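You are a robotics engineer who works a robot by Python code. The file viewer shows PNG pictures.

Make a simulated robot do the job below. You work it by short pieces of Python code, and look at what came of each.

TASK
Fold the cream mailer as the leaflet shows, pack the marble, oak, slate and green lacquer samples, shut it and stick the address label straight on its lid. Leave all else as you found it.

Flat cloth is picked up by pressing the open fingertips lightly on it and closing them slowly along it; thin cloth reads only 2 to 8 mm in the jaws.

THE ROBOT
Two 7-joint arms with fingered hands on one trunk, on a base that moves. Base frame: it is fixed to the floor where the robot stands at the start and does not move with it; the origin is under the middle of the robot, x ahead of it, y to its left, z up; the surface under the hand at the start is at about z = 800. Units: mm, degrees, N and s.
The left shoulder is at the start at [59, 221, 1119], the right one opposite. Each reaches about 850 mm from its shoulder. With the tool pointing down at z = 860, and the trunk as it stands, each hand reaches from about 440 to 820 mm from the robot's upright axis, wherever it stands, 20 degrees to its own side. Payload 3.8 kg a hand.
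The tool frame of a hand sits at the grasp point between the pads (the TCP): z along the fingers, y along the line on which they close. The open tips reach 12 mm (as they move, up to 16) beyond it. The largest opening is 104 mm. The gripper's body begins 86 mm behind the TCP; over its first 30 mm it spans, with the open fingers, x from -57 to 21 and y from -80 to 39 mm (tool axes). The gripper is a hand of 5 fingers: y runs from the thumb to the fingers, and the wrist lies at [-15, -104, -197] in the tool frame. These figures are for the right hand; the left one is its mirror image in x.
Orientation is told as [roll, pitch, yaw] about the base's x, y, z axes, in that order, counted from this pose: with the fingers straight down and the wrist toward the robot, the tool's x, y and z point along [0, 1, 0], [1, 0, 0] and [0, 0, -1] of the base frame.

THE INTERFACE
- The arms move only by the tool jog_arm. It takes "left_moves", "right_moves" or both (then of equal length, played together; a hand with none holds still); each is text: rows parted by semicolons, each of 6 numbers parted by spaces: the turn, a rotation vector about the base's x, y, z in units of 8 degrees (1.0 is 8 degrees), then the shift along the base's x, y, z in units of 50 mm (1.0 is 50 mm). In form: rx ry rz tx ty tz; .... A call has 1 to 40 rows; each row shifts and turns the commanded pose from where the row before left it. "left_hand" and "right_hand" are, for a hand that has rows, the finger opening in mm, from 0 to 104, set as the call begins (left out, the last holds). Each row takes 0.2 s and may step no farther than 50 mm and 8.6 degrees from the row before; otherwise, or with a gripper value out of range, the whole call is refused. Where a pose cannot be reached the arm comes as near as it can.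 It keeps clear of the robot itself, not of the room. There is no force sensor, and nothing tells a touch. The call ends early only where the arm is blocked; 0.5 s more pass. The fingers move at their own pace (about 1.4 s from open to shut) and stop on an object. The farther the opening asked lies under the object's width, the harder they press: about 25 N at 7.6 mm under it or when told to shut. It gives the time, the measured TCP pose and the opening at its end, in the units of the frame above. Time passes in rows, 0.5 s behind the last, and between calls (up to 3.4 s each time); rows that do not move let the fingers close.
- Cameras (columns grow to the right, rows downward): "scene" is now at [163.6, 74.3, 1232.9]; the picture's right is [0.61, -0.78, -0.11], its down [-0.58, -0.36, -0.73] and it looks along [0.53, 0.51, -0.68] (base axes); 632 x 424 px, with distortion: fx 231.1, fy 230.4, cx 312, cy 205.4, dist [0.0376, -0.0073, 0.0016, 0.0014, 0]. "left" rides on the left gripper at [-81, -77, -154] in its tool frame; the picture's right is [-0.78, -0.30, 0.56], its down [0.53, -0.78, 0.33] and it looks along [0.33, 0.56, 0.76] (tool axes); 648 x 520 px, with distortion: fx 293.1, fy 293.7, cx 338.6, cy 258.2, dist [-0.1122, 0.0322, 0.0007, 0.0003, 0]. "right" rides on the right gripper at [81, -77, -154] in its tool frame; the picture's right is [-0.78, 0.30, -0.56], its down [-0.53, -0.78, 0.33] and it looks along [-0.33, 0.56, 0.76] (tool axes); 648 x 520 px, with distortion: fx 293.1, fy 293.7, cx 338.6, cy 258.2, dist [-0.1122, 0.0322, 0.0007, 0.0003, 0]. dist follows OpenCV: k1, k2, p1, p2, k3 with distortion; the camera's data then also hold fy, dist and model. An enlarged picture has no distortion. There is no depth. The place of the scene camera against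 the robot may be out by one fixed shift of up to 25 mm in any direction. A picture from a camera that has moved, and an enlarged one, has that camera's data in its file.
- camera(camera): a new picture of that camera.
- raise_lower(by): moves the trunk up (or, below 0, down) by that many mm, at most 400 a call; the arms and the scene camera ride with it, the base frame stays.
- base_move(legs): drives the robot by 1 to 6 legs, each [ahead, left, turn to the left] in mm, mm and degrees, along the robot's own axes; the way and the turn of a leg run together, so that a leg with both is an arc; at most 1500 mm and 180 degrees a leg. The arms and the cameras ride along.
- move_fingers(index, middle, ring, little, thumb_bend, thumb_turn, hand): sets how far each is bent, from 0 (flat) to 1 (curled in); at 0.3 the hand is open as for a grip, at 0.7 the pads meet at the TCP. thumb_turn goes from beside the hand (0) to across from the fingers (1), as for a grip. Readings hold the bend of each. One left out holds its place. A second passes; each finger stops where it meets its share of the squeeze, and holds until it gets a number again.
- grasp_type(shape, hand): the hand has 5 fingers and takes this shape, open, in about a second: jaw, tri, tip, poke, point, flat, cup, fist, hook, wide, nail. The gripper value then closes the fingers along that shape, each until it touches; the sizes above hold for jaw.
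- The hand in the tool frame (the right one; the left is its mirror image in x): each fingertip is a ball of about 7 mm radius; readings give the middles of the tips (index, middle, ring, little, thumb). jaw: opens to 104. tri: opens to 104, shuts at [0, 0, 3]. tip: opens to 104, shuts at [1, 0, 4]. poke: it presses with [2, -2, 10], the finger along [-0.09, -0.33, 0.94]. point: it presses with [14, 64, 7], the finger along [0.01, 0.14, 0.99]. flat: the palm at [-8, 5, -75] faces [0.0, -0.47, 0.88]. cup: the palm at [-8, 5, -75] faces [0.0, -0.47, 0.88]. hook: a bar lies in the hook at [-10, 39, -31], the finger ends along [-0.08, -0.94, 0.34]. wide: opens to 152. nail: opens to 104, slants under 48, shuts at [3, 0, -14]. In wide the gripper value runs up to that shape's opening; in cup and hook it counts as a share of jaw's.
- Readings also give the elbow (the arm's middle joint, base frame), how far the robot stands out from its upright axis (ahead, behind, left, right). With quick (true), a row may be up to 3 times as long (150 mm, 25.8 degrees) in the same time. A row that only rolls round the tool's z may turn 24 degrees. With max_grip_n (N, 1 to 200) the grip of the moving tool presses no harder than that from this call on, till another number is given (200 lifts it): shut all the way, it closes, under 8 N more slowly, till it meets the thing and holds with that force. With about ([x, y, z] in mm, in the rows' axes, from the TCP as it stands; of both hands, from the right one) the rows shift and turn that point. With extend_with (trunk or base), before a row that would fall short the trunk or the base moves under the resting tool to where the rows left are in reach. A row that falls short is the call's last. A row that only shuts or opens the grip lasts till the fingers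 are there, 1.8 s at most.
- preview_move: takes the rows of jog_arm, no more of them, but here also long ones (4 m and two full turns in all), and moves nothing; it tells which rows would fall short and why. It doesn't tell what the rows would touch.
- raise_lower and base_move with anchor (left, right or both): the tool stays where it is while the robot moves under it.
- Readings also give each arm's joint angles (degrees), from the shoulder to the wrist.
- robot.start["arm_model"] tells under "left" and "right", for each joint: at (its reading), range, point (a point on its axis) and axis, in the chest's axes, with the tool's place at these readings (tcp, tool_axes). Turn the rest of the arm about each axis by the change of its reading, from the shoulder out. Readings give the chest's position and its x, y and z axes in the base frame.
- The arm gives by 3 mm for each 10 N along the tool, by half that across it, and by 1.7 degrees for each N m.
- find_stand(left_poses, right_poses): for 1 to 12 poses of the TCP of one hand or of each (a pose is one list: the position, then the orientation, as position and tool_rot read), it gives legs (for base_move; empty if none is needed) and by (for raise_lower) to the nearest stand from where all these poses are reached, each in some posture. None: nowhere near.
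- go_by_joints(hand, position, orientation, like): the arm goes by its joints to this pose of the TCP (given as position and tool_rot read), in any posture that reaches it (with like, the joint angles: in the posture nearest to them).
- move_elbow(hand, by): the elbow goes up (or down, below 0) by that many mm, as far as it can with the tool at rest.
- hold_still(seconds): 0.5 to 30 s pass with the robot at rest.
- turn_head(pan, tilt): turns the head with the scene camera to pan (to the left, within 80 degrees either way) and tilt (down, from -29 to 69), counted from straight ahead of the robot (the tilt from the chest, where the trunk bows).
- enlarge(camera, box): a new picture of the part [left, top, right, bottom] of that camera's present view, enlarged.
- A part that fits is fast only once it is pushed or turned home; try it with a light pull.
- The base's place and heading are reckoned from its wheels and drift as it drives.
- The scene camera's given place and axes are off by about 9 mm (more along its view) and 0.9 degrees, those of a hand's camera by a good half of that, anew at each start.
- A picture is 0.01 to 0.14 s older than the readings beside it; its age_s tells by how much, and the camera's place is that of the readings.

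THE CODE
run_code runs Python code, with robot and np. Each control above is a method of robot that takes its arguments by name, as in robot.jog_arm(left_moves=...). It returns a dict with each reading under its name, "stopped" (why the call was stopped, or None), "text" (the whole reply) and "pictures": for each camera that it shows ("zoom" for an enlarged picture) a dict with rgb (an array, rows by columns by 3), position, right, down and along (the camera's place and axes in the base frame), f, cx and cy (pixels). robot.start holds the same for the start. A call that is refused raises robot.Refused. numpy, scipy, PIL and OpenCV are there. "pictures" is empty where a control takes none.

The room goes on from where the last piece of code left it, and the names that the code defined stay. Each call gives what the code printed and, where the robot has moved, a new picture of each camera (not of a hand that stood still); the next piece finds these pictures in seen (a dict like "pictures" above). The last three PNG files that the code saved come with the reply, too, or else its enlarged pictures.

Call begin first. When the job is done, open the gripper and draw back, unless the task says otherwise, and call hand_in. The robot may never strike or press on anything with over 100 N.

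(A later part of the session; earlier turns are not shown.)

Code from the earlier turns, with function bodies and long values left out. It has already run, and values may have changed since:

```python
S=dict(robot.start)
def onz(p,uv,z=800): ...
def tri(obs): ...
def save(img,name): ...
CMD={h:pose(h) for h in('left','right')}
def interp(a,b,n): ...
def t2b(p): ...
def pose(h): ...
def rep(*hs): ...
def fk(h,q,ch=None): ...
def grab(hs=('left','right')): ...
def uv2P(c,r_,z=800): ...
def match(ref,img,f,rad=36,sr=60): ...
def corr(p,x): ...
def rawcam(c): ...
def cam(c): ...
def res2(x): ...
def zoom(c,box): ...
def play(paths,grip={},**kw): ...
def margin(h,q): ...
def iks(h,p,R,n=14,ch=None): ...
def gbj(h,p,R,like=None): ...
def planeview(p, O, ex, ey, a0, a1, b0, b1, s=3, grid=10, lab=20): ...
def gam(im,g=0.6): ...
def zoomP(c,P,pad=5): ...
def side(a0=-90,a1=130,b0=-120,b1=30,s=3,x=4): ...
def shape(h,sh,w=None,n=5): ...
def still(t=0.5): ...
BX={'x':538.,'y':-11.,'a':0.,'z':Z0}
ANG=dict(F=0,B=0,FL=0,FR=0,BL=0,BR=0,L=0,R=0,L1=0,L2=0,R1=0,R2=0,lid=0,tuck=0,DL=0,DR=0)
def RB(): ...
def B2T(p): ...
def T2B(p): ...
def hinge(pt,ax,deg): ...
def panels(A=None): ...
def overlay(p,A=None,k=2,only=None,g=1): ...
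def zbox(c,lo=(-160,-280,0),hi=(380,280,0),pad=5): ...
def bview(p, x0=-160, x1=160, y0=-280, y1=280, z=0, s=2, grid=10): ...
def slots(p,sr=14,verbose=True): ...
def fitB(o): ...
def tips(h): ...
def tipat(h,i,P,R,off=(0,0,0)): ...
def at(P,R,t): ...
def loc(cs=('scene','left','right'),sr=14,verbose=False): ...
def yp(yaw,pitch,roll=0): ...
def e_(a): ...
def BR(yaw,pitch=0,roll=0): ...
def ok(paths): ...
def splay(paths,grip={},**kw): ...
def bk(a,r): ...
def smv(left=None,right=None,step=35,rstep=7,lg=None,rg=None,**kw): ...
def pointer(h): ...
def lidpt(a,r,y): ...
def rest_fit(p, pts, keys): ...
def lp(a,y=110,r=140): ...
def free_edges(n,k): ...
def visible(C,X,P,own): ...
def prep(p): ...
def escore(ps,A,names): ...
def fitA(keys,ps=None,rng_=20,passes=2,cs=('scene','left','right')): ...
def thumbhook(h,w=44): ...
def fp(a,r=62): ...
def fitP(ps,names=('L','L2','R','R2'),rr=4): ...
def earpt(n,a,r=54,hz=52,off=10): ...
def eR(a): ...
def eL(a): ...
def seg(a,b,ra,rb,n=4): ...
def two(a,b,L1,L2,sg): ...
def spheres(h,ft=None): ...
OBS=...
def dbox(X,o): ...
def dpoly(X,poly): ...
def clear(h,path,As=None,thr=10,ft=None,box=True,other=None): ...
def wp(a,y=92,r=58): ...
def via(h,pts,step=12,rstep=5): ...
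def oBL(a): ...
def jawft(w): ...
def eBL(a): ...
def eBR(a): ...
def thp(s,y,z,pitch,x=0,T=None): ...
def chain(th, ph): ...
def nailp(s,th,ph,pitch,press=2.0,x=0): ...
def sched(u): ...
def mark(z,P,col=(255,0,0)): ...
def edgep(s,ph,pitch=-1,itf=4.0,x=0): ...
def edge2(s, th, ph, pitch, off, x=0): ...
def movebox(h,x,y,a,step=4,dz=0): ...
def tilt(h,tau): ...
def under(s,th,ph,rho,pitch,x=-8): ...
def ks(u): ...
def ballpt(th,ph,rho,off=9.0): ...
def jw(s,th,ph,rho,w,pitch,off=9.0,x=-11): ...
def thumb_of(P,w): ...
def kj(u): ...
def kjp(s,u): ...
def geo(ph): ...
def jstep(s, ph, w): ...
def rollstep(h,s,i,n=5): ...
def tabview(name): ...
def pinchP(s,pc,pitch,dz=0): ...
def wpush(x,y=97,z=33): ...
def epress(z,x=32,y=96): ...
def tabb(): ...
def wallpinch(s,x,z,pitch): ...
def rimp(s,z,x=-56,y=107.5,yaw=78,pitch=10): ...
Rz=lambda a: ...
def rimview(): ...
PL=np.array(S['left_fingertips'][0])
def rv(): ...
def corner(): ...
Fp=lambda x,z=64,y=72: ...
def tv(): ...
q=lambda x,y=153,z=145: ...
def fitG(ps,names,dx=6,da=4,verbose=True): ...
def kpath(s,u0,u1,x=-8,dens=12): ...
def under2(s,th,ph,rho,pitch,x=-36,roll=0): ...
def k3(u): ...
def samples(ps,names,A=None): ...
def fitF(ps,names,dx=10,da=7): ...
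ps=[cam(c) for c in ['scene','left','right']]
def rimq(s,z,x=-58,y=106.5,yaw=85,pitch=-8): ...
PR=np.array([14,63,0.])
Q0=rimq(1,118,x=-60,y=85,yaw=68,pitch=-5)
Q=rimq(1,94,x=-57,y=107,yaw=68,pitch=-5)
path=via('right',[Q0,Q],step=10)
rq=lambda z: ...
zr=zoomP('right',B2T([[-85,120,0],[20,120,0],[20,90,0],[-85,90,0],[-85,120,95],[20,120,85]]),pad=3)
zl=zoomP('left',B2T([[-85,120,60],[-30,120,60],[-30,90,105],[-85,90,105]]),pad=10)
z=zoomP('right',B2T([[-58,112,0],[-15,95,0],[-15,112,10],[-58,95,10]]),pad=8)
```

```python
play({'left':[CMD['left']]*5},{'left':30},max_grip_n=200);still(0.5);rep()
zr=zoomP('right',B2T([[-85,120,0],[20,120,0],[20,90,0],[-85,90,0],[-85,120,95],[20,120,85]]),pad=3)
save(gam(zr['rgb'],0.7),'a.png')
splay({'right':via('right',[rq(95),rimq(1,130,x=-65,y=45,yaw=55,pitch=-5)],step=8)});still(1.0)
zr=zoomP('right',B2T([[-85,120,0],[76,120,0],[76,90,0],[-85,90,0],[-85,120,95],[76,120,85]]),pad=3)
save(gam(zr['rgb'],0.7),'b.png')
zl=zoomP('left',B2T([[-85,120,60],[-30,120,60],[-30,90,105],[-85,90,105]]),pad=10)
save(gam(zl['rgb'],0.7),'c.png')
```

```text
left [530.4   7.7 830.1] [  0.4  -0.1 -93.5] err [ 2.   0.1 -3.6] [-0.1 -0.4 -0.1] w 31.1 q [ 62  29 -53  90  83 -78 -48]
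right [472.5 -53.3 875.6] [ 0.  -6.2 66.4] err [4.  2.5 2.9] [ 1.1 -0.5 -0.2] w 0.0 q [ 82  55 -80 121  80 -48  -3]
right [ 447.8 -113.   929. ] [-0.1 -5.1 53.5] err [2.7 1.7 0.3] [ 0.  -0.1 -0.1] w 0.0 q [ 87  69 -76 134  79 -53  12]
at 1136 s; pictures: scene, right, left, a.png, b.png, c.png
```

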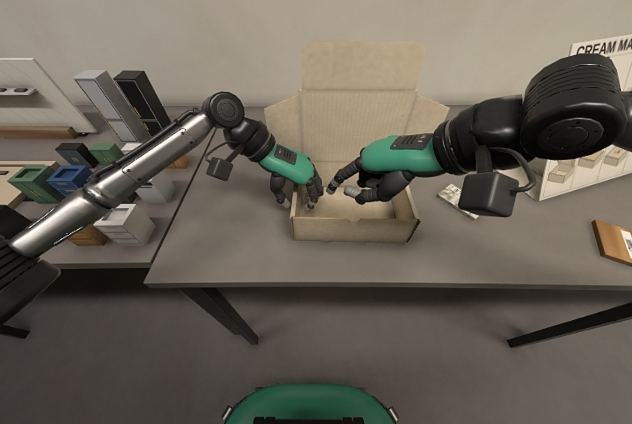

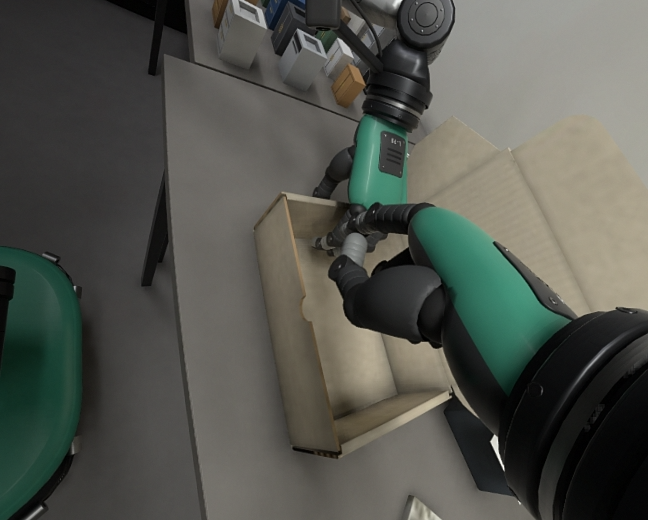

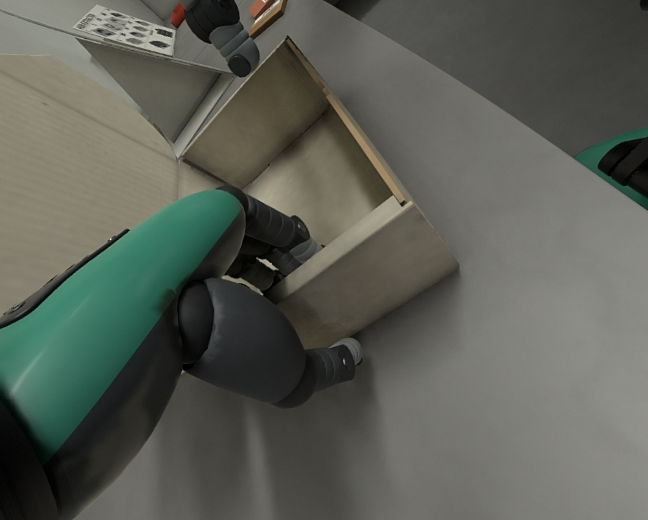

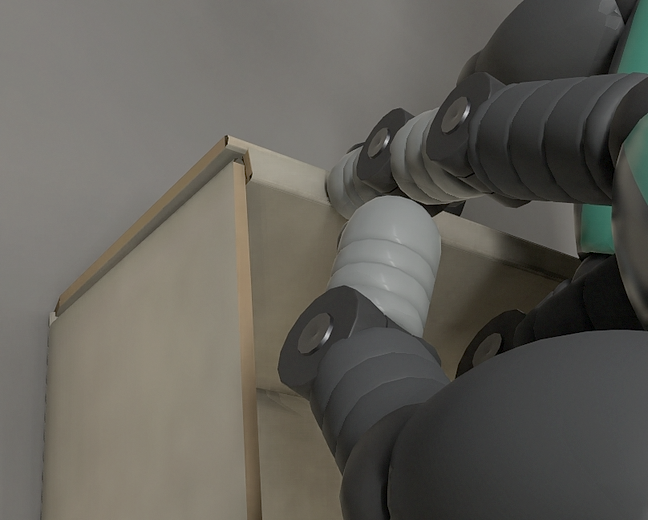

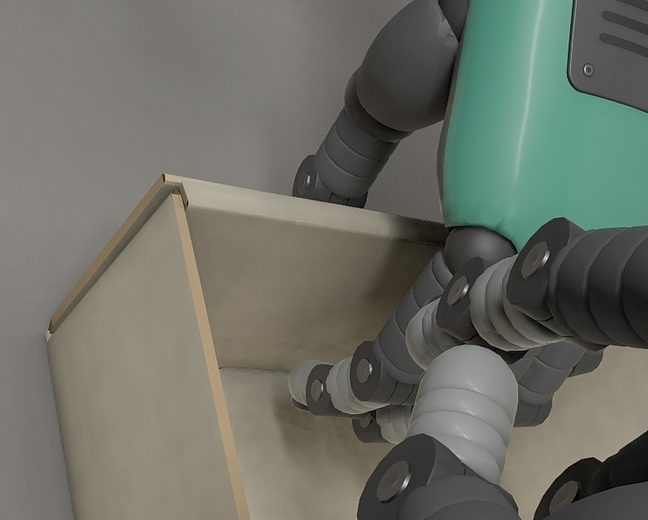

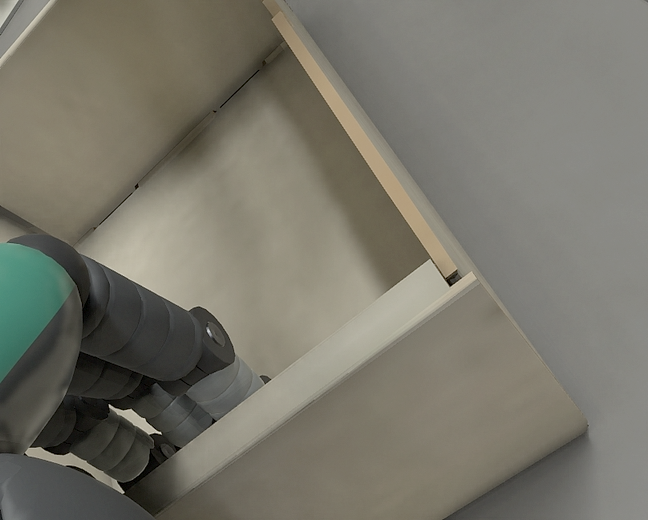

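```python
splay({'right':via('right',[(B2T([-110,-70,150]),BR(50,0))],step=12)})
splay({'left':via('left',[(CMD['left'][0]+[0,0,75],CMD['left'][1]),(B2T([-45,135,135]),BR(-80,0))],step=10)},{'left':36});still(0.5)
ps=[cam(c) for c in ['scene','left','right']]
ANG.update(L=90,L1=88,L2=92)
fitF(ps,('F','R','L','R1','L1','B'),dx=4,da=2)
zr=zoomP('right',B2T([[-76,110,0],[76,110,0],[76,90,0],[-76,90,0],[-76,110,80],[76,110,80]]),pad=3)
save(gam(zr['rgb'],0.7),'a.png')
zl=zoomP('left',B2T([[-76,-110,0],[76,-110,0],[76,-90,0],[-76,-90,0],[-76,-110,80],[76,-110,80]]),pad=3)
save(gam(zl['rgb'],0.7),'b.png')
z=zbox('scene',(-80,-120,0),(80,120,80));save(z['rgb'],'c.png')
```

```text
right [ 427.1 -169.2  952.8] [-0.2 -0.4 48.7] err [ 3.8  0.6 -1.4] [ 0.2 -0.4  0.1] w 0.0 q [ 89  79 -72 137  88 -60  10]
left [495.7  34.4 936.7] [  0.5  -0.3 -81.3] err [ 2.4  0.8 -2.5] [-0.2 -0.5  0.1] w 37.0 q [ 66  38 -46 109  84 -82 -24]
box {'x': 536.5, 'y': -102.5, 'a': -0.6, 'z': 804.2} 149
at 1142 s; pictures: scene, right, left, a.png, b.png, c.png
```

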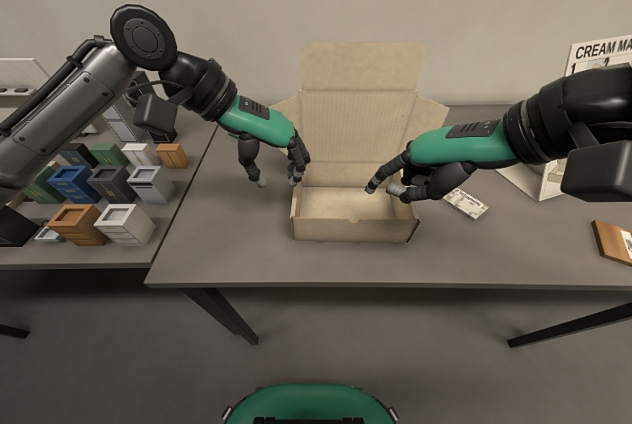

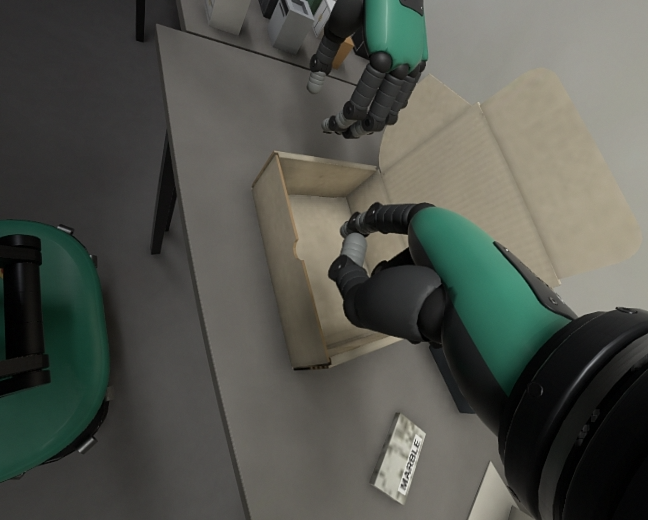

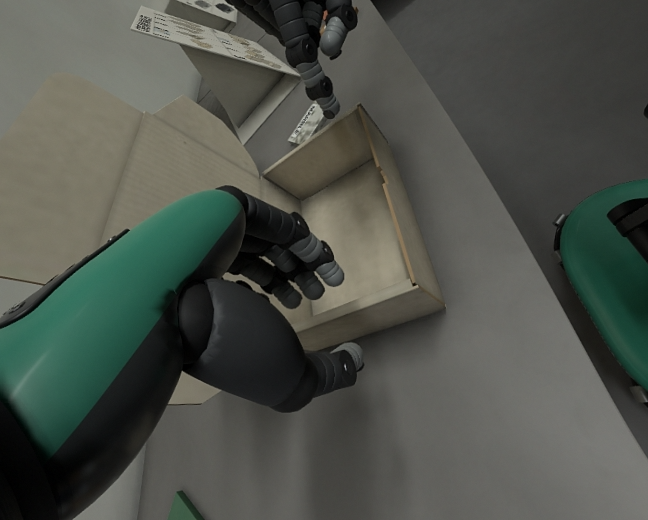

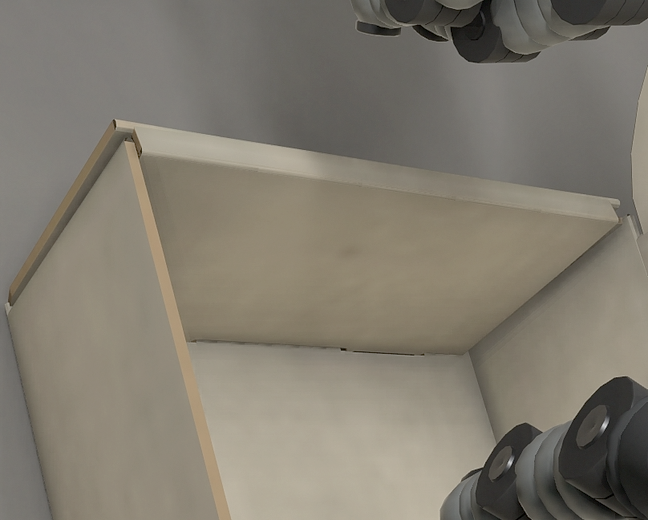

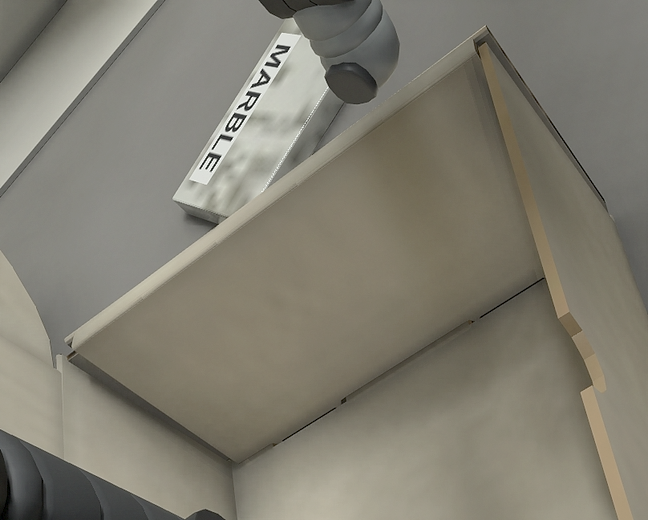

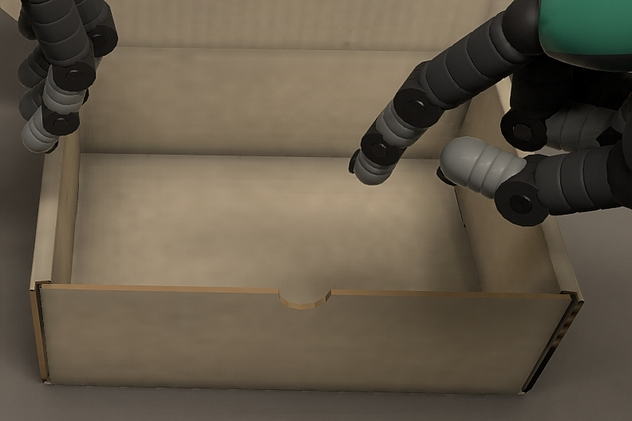

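```python
for pic,uv in ((zl,(480,42)),): pass
rr_=lambda z,x=-15: at(B2T([x,-107.2,z])-[3,1,0],BR(40,0),PR)
path=via('right',[rr_(135),rr_(92)],step=12);clear('right',path+[rr_(76)],thr=14)
splay({'right':path});still(0.5);print(T2B(tips('right'))[0].round(1))
zl=zoomP('left',B2T([[-76,-110,0],[76,-110,0],[76,-90,0],[-76,-90,0],[-76,-110,100],[76,-110,100]]),pad=3)
save(gam(zl['rgb'],0.7),'a.png')
zr=zoomP('right',B2T([[-80,-120,60],[20,-120,60],[20,-95,100],[-80,-95,100]]),pad=3)
save(overlay(zr,k=1,g=0.7),'b.png')
```

```text
clear right {'index/R1': (-8, 13), 'index/R2': (-6, 13), 'index/R': (-5, 13), 'index/FR': (2, 13)}
right [ 479.7 -259.2  894.9] [ 0.1 -0.1 39.5] err [ 2.3  2.1 -1.3] [ 0.1 -0.   0.2] w 0.0 q [ 81  85 -75 125  86 -50   0]
[ -16.6 -106.5   91.6]
at 1145 s; pictures: scene, right, a.png, b.png
```

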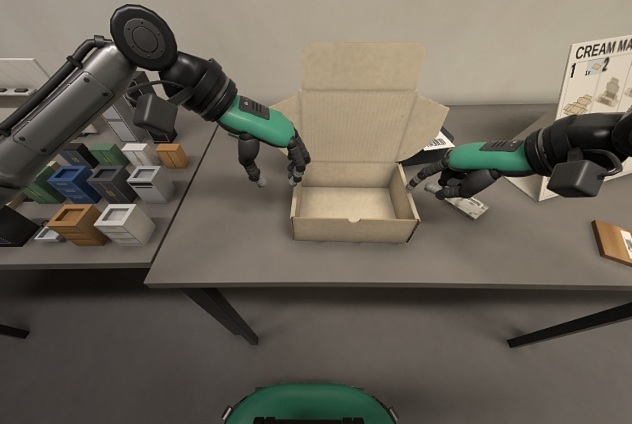

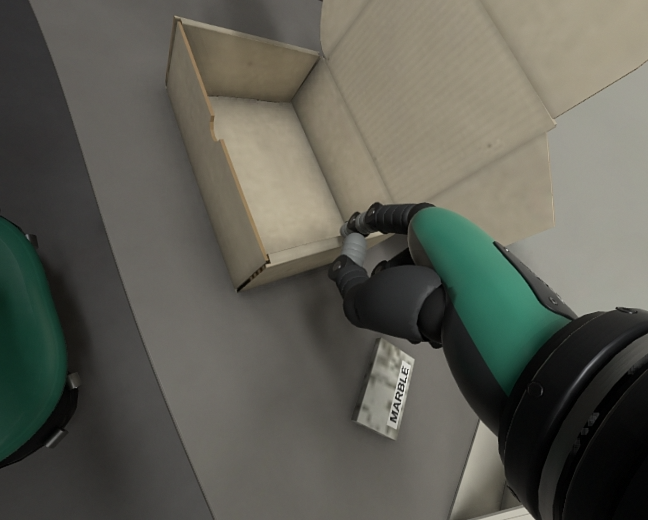

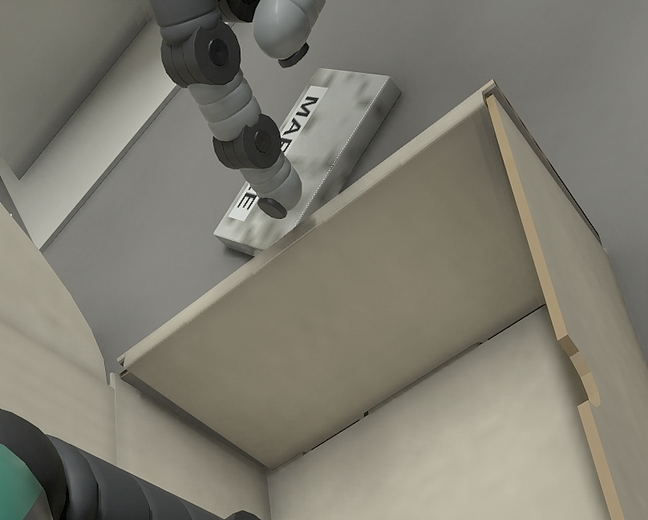

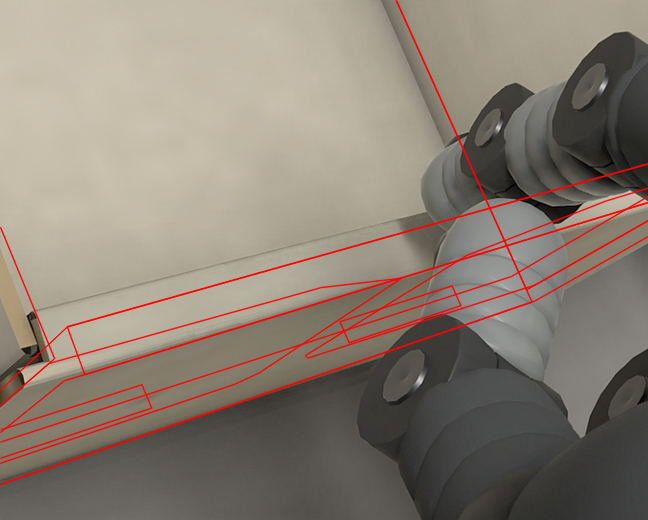

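```python
rr_=lambda z,x=-15: at(B2T([x,-108.5,z])-[3,1,0],BR(40,0),PR)
for z_ in (84,79,74):
    splay({'right':interp(CMD['right'],rr_(z_),3)+[rr_(z_)]*2})
    print(T2B(tips('right'))[0].round(1))
zl=zoomP('left',B2T([[-76,-110,0],[76,-110,0],[76,-90,0],[-76,-90,0],[-76,-110,100],[76,-110,100]]),pad=3)
save(gam(zl['rgb'],0.7),'a.png')
splay({'right':via('right',[rr_(100),rr_(140,-30)],step=10)});still(0.6)
zl=zoomP('left',B2T([[-76,-110,0],[76,-110,0],[76,-90,0],[-76,-90,0],[-76,-110,100],[76,-110,100]]),pad=3)
save(gam(zl['rgb'],0.7),'b.png')
```

```text
right [ 480.2 -260.8  886.5] [ 0.1 -0.1 39.5] err [ 2.8  1.8 -1.7] [ 0.1 -0.   0.2] w 0.0 q [ 80  85 -76 125  86 -49   0]
[ -15.9 -108.4   82.8]
right [ 480.9 -259.7  882.4] [ 0.2 -0.6 39.5] err [ 3.5  2.9 -0.8] [ 0.5 -0.3  0.2] w 0.0 q [ 79  86 -76 125  85 -48   0]
[ -14.5 -105.4   78.5]
right [ 481.5 -260.7  881.4] [ 0.3 -1.4 39.6] err [4.1 1.9 3.2] [ 1.1 -0.9  0.3] w 0.0 q [ 79  86 -76 125  85 -46  -1]
[ -13.1 -106.3   80.2]
right [ 465.  -259.5  941.4] [ 0.2  0.  39.5] err [ 2.5  2.9 -2.8] [0.2 0.1 0.1] w 96.1 q [ 84  88 -69 128  92 -56   1]
at 1152 s; pictures: scene, right, a.png, b.png
```

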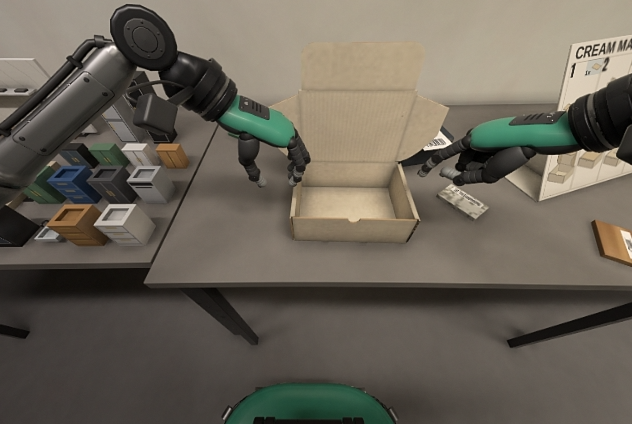

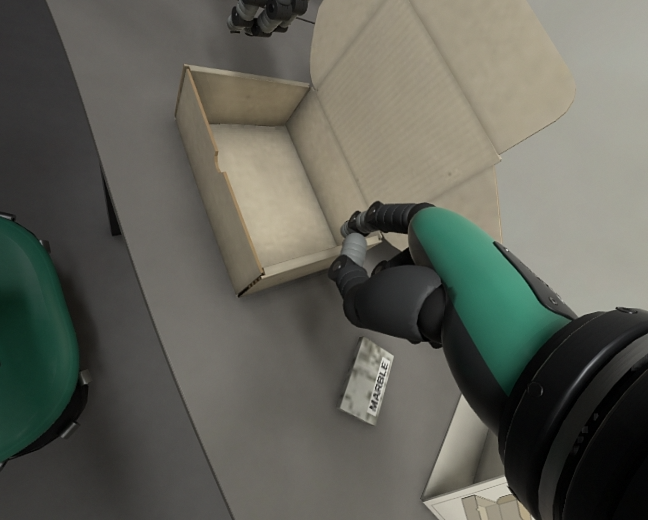

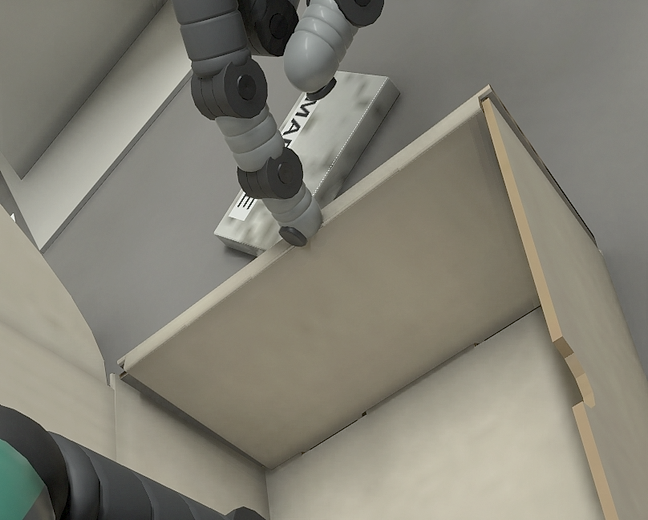

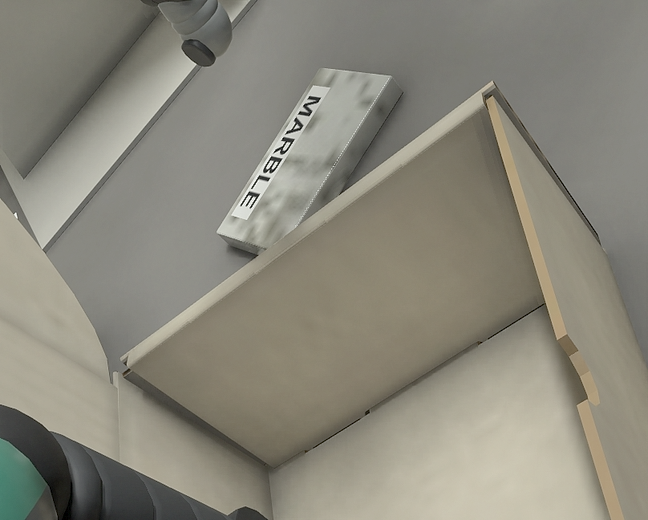

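```python
print(OBS)
ps=[cam(c) for c in ['scene','left','right']]
fitF(ps,('F','R','L','R1','L1','B'),dx=4,da=2)
M=np.array([[x,y,z] for x in (495,630) for y in(-420,-300) for z in (801,815)],float)
zs=[zoomP(c,M,pad=2) for c in ['scene','right','left']]
for z,n in zip(zs,'abc'): save(gam(z['rgb'],0.8),n+'.png')
```

```text
{'models': ([670, 505, 835], [230, 200, 35], 0), 'tall': ([825, 445, 890], [35, 60, 90], 0), 'disp': ([752, -302, 840], [55, 58, 40], 11), 'leaflet': ([740, -640, 920], [150, 180, 120], 0), 'table': ([700, 0, 780], [324, 900, 21], 0), 'label': ([721, -309, 876], [60, 40, 5], 10), 'marble': ([np.float64(561.1062681556409), np.float64(-358.9868671312272), np.float64(807.1809212199098)], [41, 27, 7], -42.8)}
box {'x': 537.5, 'y': -101.5, 'a': -1.4, 'z': 804.2} 179
at 1152 s; pictures: a.png, b.png, c.png
```

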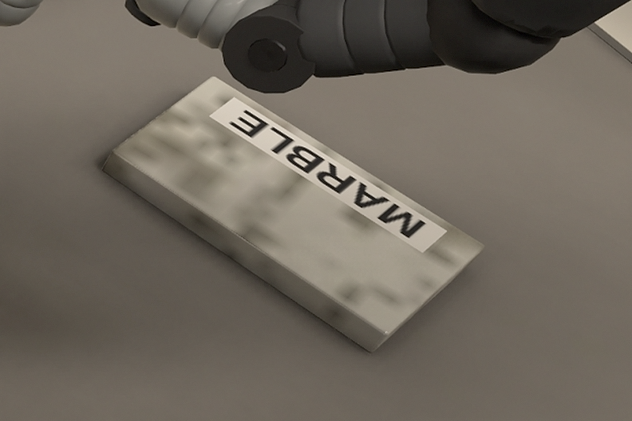

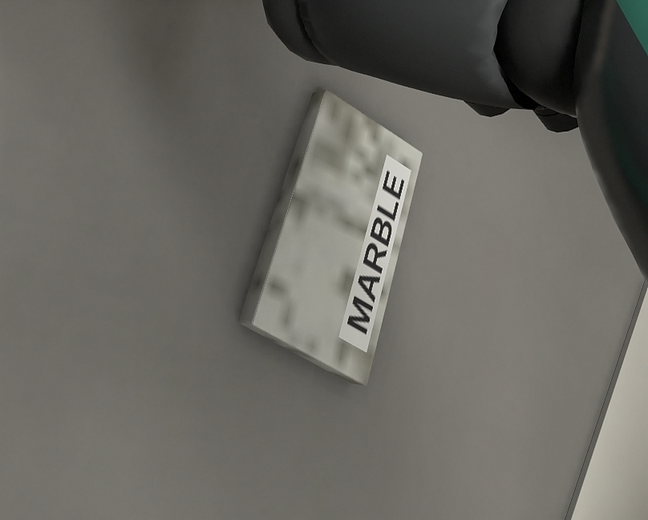

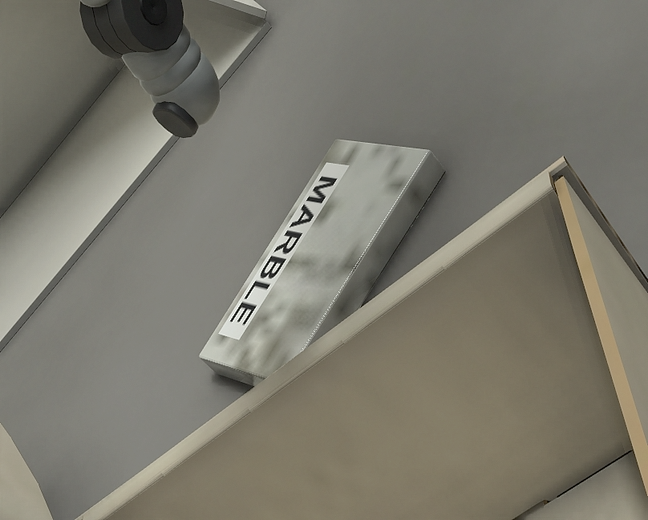

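```python
cs=[[(112,149),(325,89),None],[(214,76),(423,154),(199,356)],[(484,246),(366,384),(336,140)],[(387,336),(251,324),(430,150)]]
C=[]
for c in cs:
    P_,e=tri([(z,uv) for z,uv in zip(zs,c) if uv is not None]);C.append(P_);print(P_.round(1),np.round(e,1))
C=np.array(C)
def rectinfo(C):
    c=C.mean(0);e1=(C[1]-C[0]+C[2]-C[3])/2;e2=(C[3]-C[0]+C[2]-C[1])/2
    print('centre',c.round(1),'e1',np.linalg.norm(e1).round(1),np.degrees(np.arctan2(e1[1],e1[0])).round(1),'e2',np.linalg.norm(e2).round(1),np.degrees(np.arctan2(e2[1],e2[0])).round(1));return c
rectinfo(C)
P_,e=tri([(zs[0],(373,352)),(zs[1],(239,321)),(zs[2],(445,172))]);print(P_.round(1),e)
for z,i in ((zs[1],1),(zs[0],0)):
    rectinfo(onz(z,np.array([c[i] for c in cs],float),812))
```

```text
[ 584.6 -314.1  805.8] [0.9 0.9]
[ 613.  -356.3  810. ] [1.7 1.1 1.2]
[ 541.9 -408.7  810.1] [1.4 1.  0.7]
[ 509.1 -365.7  810. ] [1.4 1.  0.5]
centre [ 562.1 -361.2  809. ] e1 52.5 -54.4 e2 89.9 -144.6
[ 509.9 -366.2  801. ] [1.0028452353060637, 0.6780387665423413, 0.6597778217483652]
centre [ 559.7 -361.1  812. ] e1 54.5 -52.8 e2 88.2 -143.4
centre [ 560.3 -357.8  812. ] e1 54.1 -53.3 e2 88.7 -143.6
at 1152 s; pictures: none, as the robot has not moved
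```

```python
OBS['marble']=([561,-361,806],[45,28,5],36.3)
smv(left=(np.array([500,230,960.]),BR(-50,0)))
shape('right','jaw',40)
G1=(B2T([-78,-24,58])-[3,2,-1],BR(0))
path=via('right',[(B2T([-80,-60,130]),BR(15)),(G1[0]+[0,0,50],G1[1]),G1],step=10);clear('right',path,thr=12)
splay({'right':path});still(0.5)
print(T2B(tips('right')).round(1))
ps=[cam(c) for c in ['scene','left','right']]
for p,n in zip(ps[1:],'abc'): save(overlay(p),n+'.png')
```

```text
left [502.6 230.  957.4] [  0.2  -0.6 -51.2] err [ 2.6  0.  -2.6] [-0.3 -0.5  0.2] w 37.0 q [ 49  72 -27 116  93 -72 -16]
clear right {}
right [ 458.4 -124.1  861.1] [ 0.   0.1 -1.4] err [ 2.4  1.5 -2.1] [0.  0.1 0. ] w 40.6 q [ 84  54 -86 136  40 -86  84]
[[ -51.1  -17.4   53. ]
 [ -51.9  -35.3   53.1]
 [ -50.9  -51.4   57.5]
 [ -48.6  -67.1   68.4]
 [-107.2  -24.6   54.1]]
at 1162 s; pictures: scene, right, left, a.png, b.png
```

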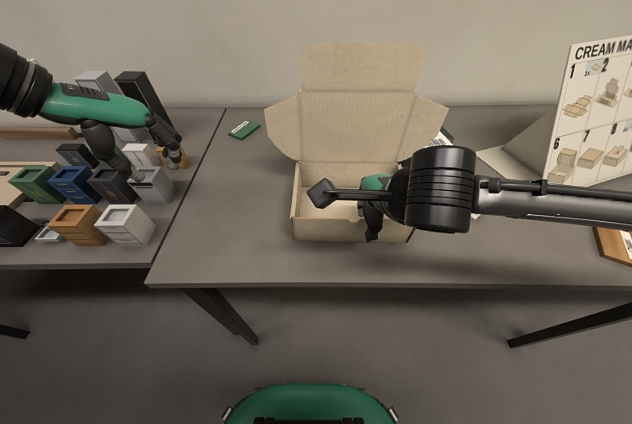

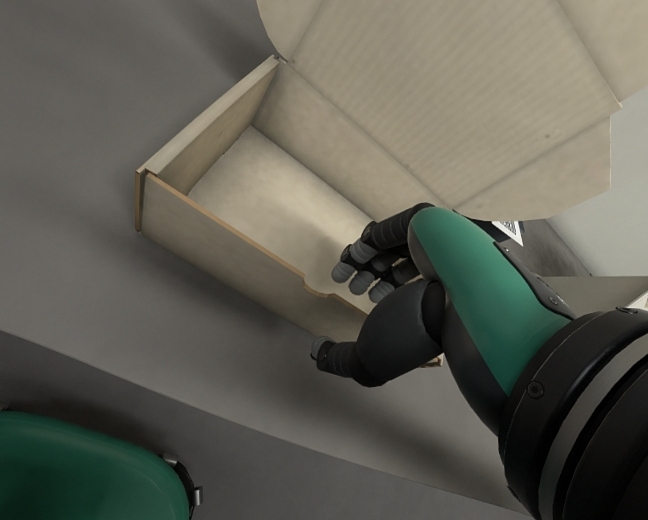

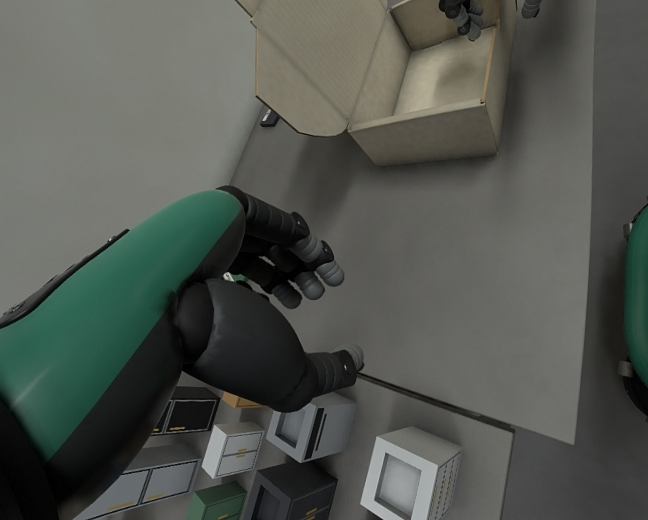

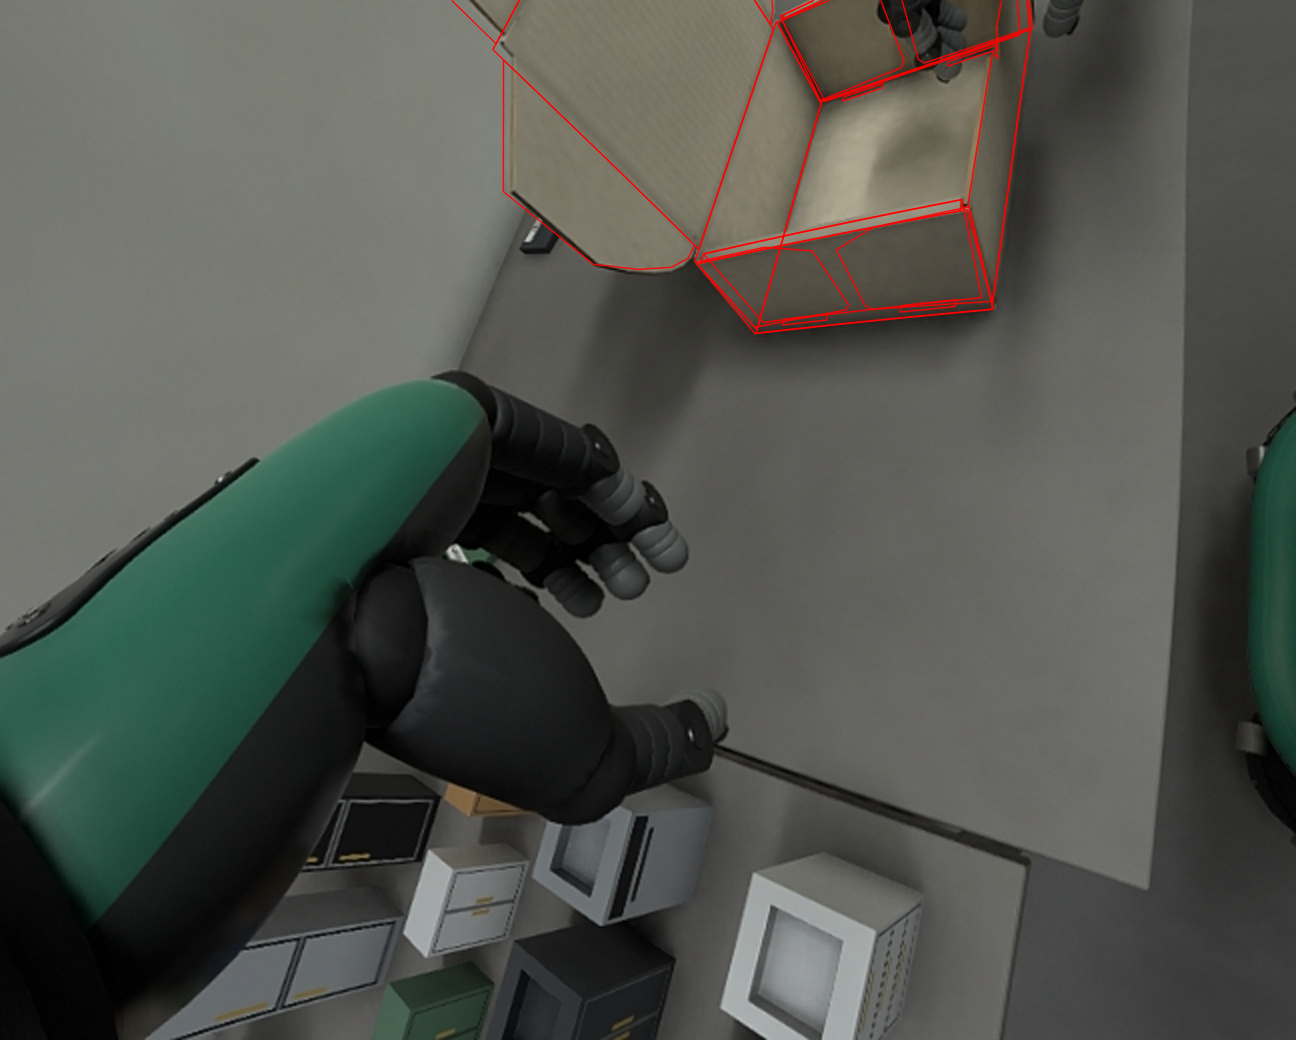

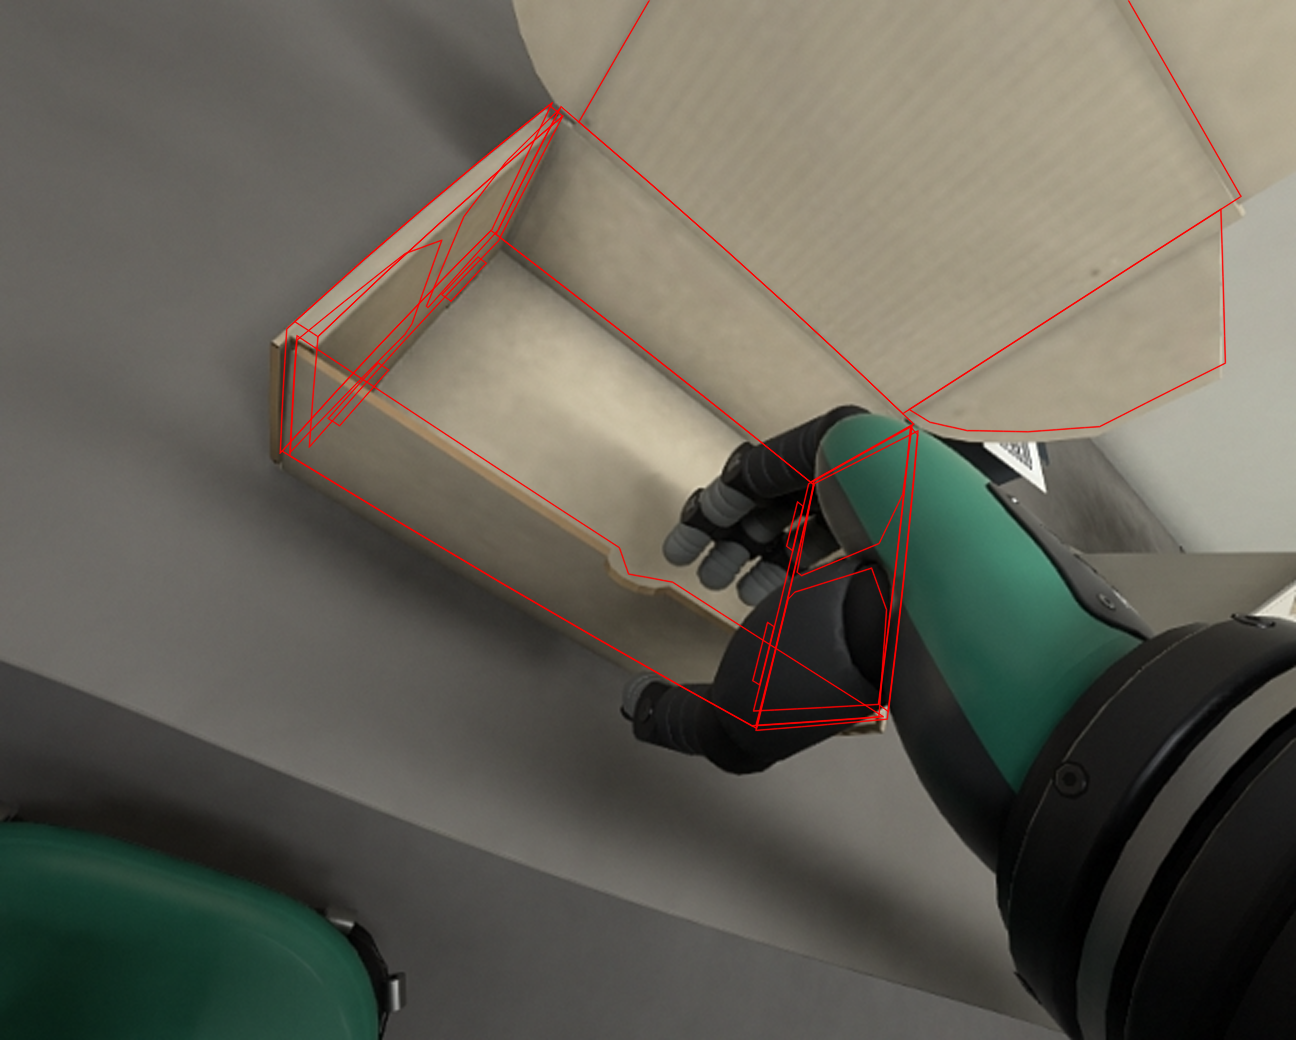

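```python
BX.update(x=535.3,y=-102)
G1=(B2T([-78,-24,58])-[2.4,1.5,-1.5],BR(0))
splay({'right':interp(CMD['right'],G1,2)+[G1]*6},{'right':0},max_grip_n=10)
movebox('right',585,-25,0,step=5)
play({'right':[CMD['right']]*4},{'right':40},max_grip_n=200)
splay({'right':via('right',[(CMD['right'][0]+[0,0,75],CMD['right'][1]),(np.array([490,-200,950.]),BR(10))],step=12)});still(0.5)
ps=[cam(c) for c in ['scene','left','right']]
fitF(ps,('F','R','L','R1','L1','B','lid'),dx=12,da=8)
for p,n in zip(ps,'abc'): save(overlay(p),n+'.png')
```

```text
right [ 456.8 -123.5  862.9] [-0.1  0.1 -1.3] err [ 2.4  2.1 -0.8] [-0.1  0.1  0.1] w 0.1 q [ 83  54 -86 136  40 -86  84]
right [508.6 -48.6 863.6] [-0.2  0.3 -0.1] err [ 3.9  1.9 -0.1] [-0.2  0.3 -0.1] w 0.1 q [ 85  36 -86 119  41 -87  82]
right [508.5 -48.5 863.6] [-0.2  0.3 -0.1] err [ 3.9  2.1 -0.1] [-0.2  0.3 -0.1] w 0.1 q [ 85  36 -86 119  41 -87  83]
right [ 492.7 -200.4  948. ] [0.  0.  9.9] err [ 2.7 -0.4 -2. ] [ 0.   0.  -0.1] w 40.6 q [ 88  70 -72 132  62 -74  53]
box {'x': 587.5, 'y': -37.0, 'a': -7.5, 'z': 804.2} 176
at 1177 s; pictures: scene, right, a.png, b.png, c.png
```

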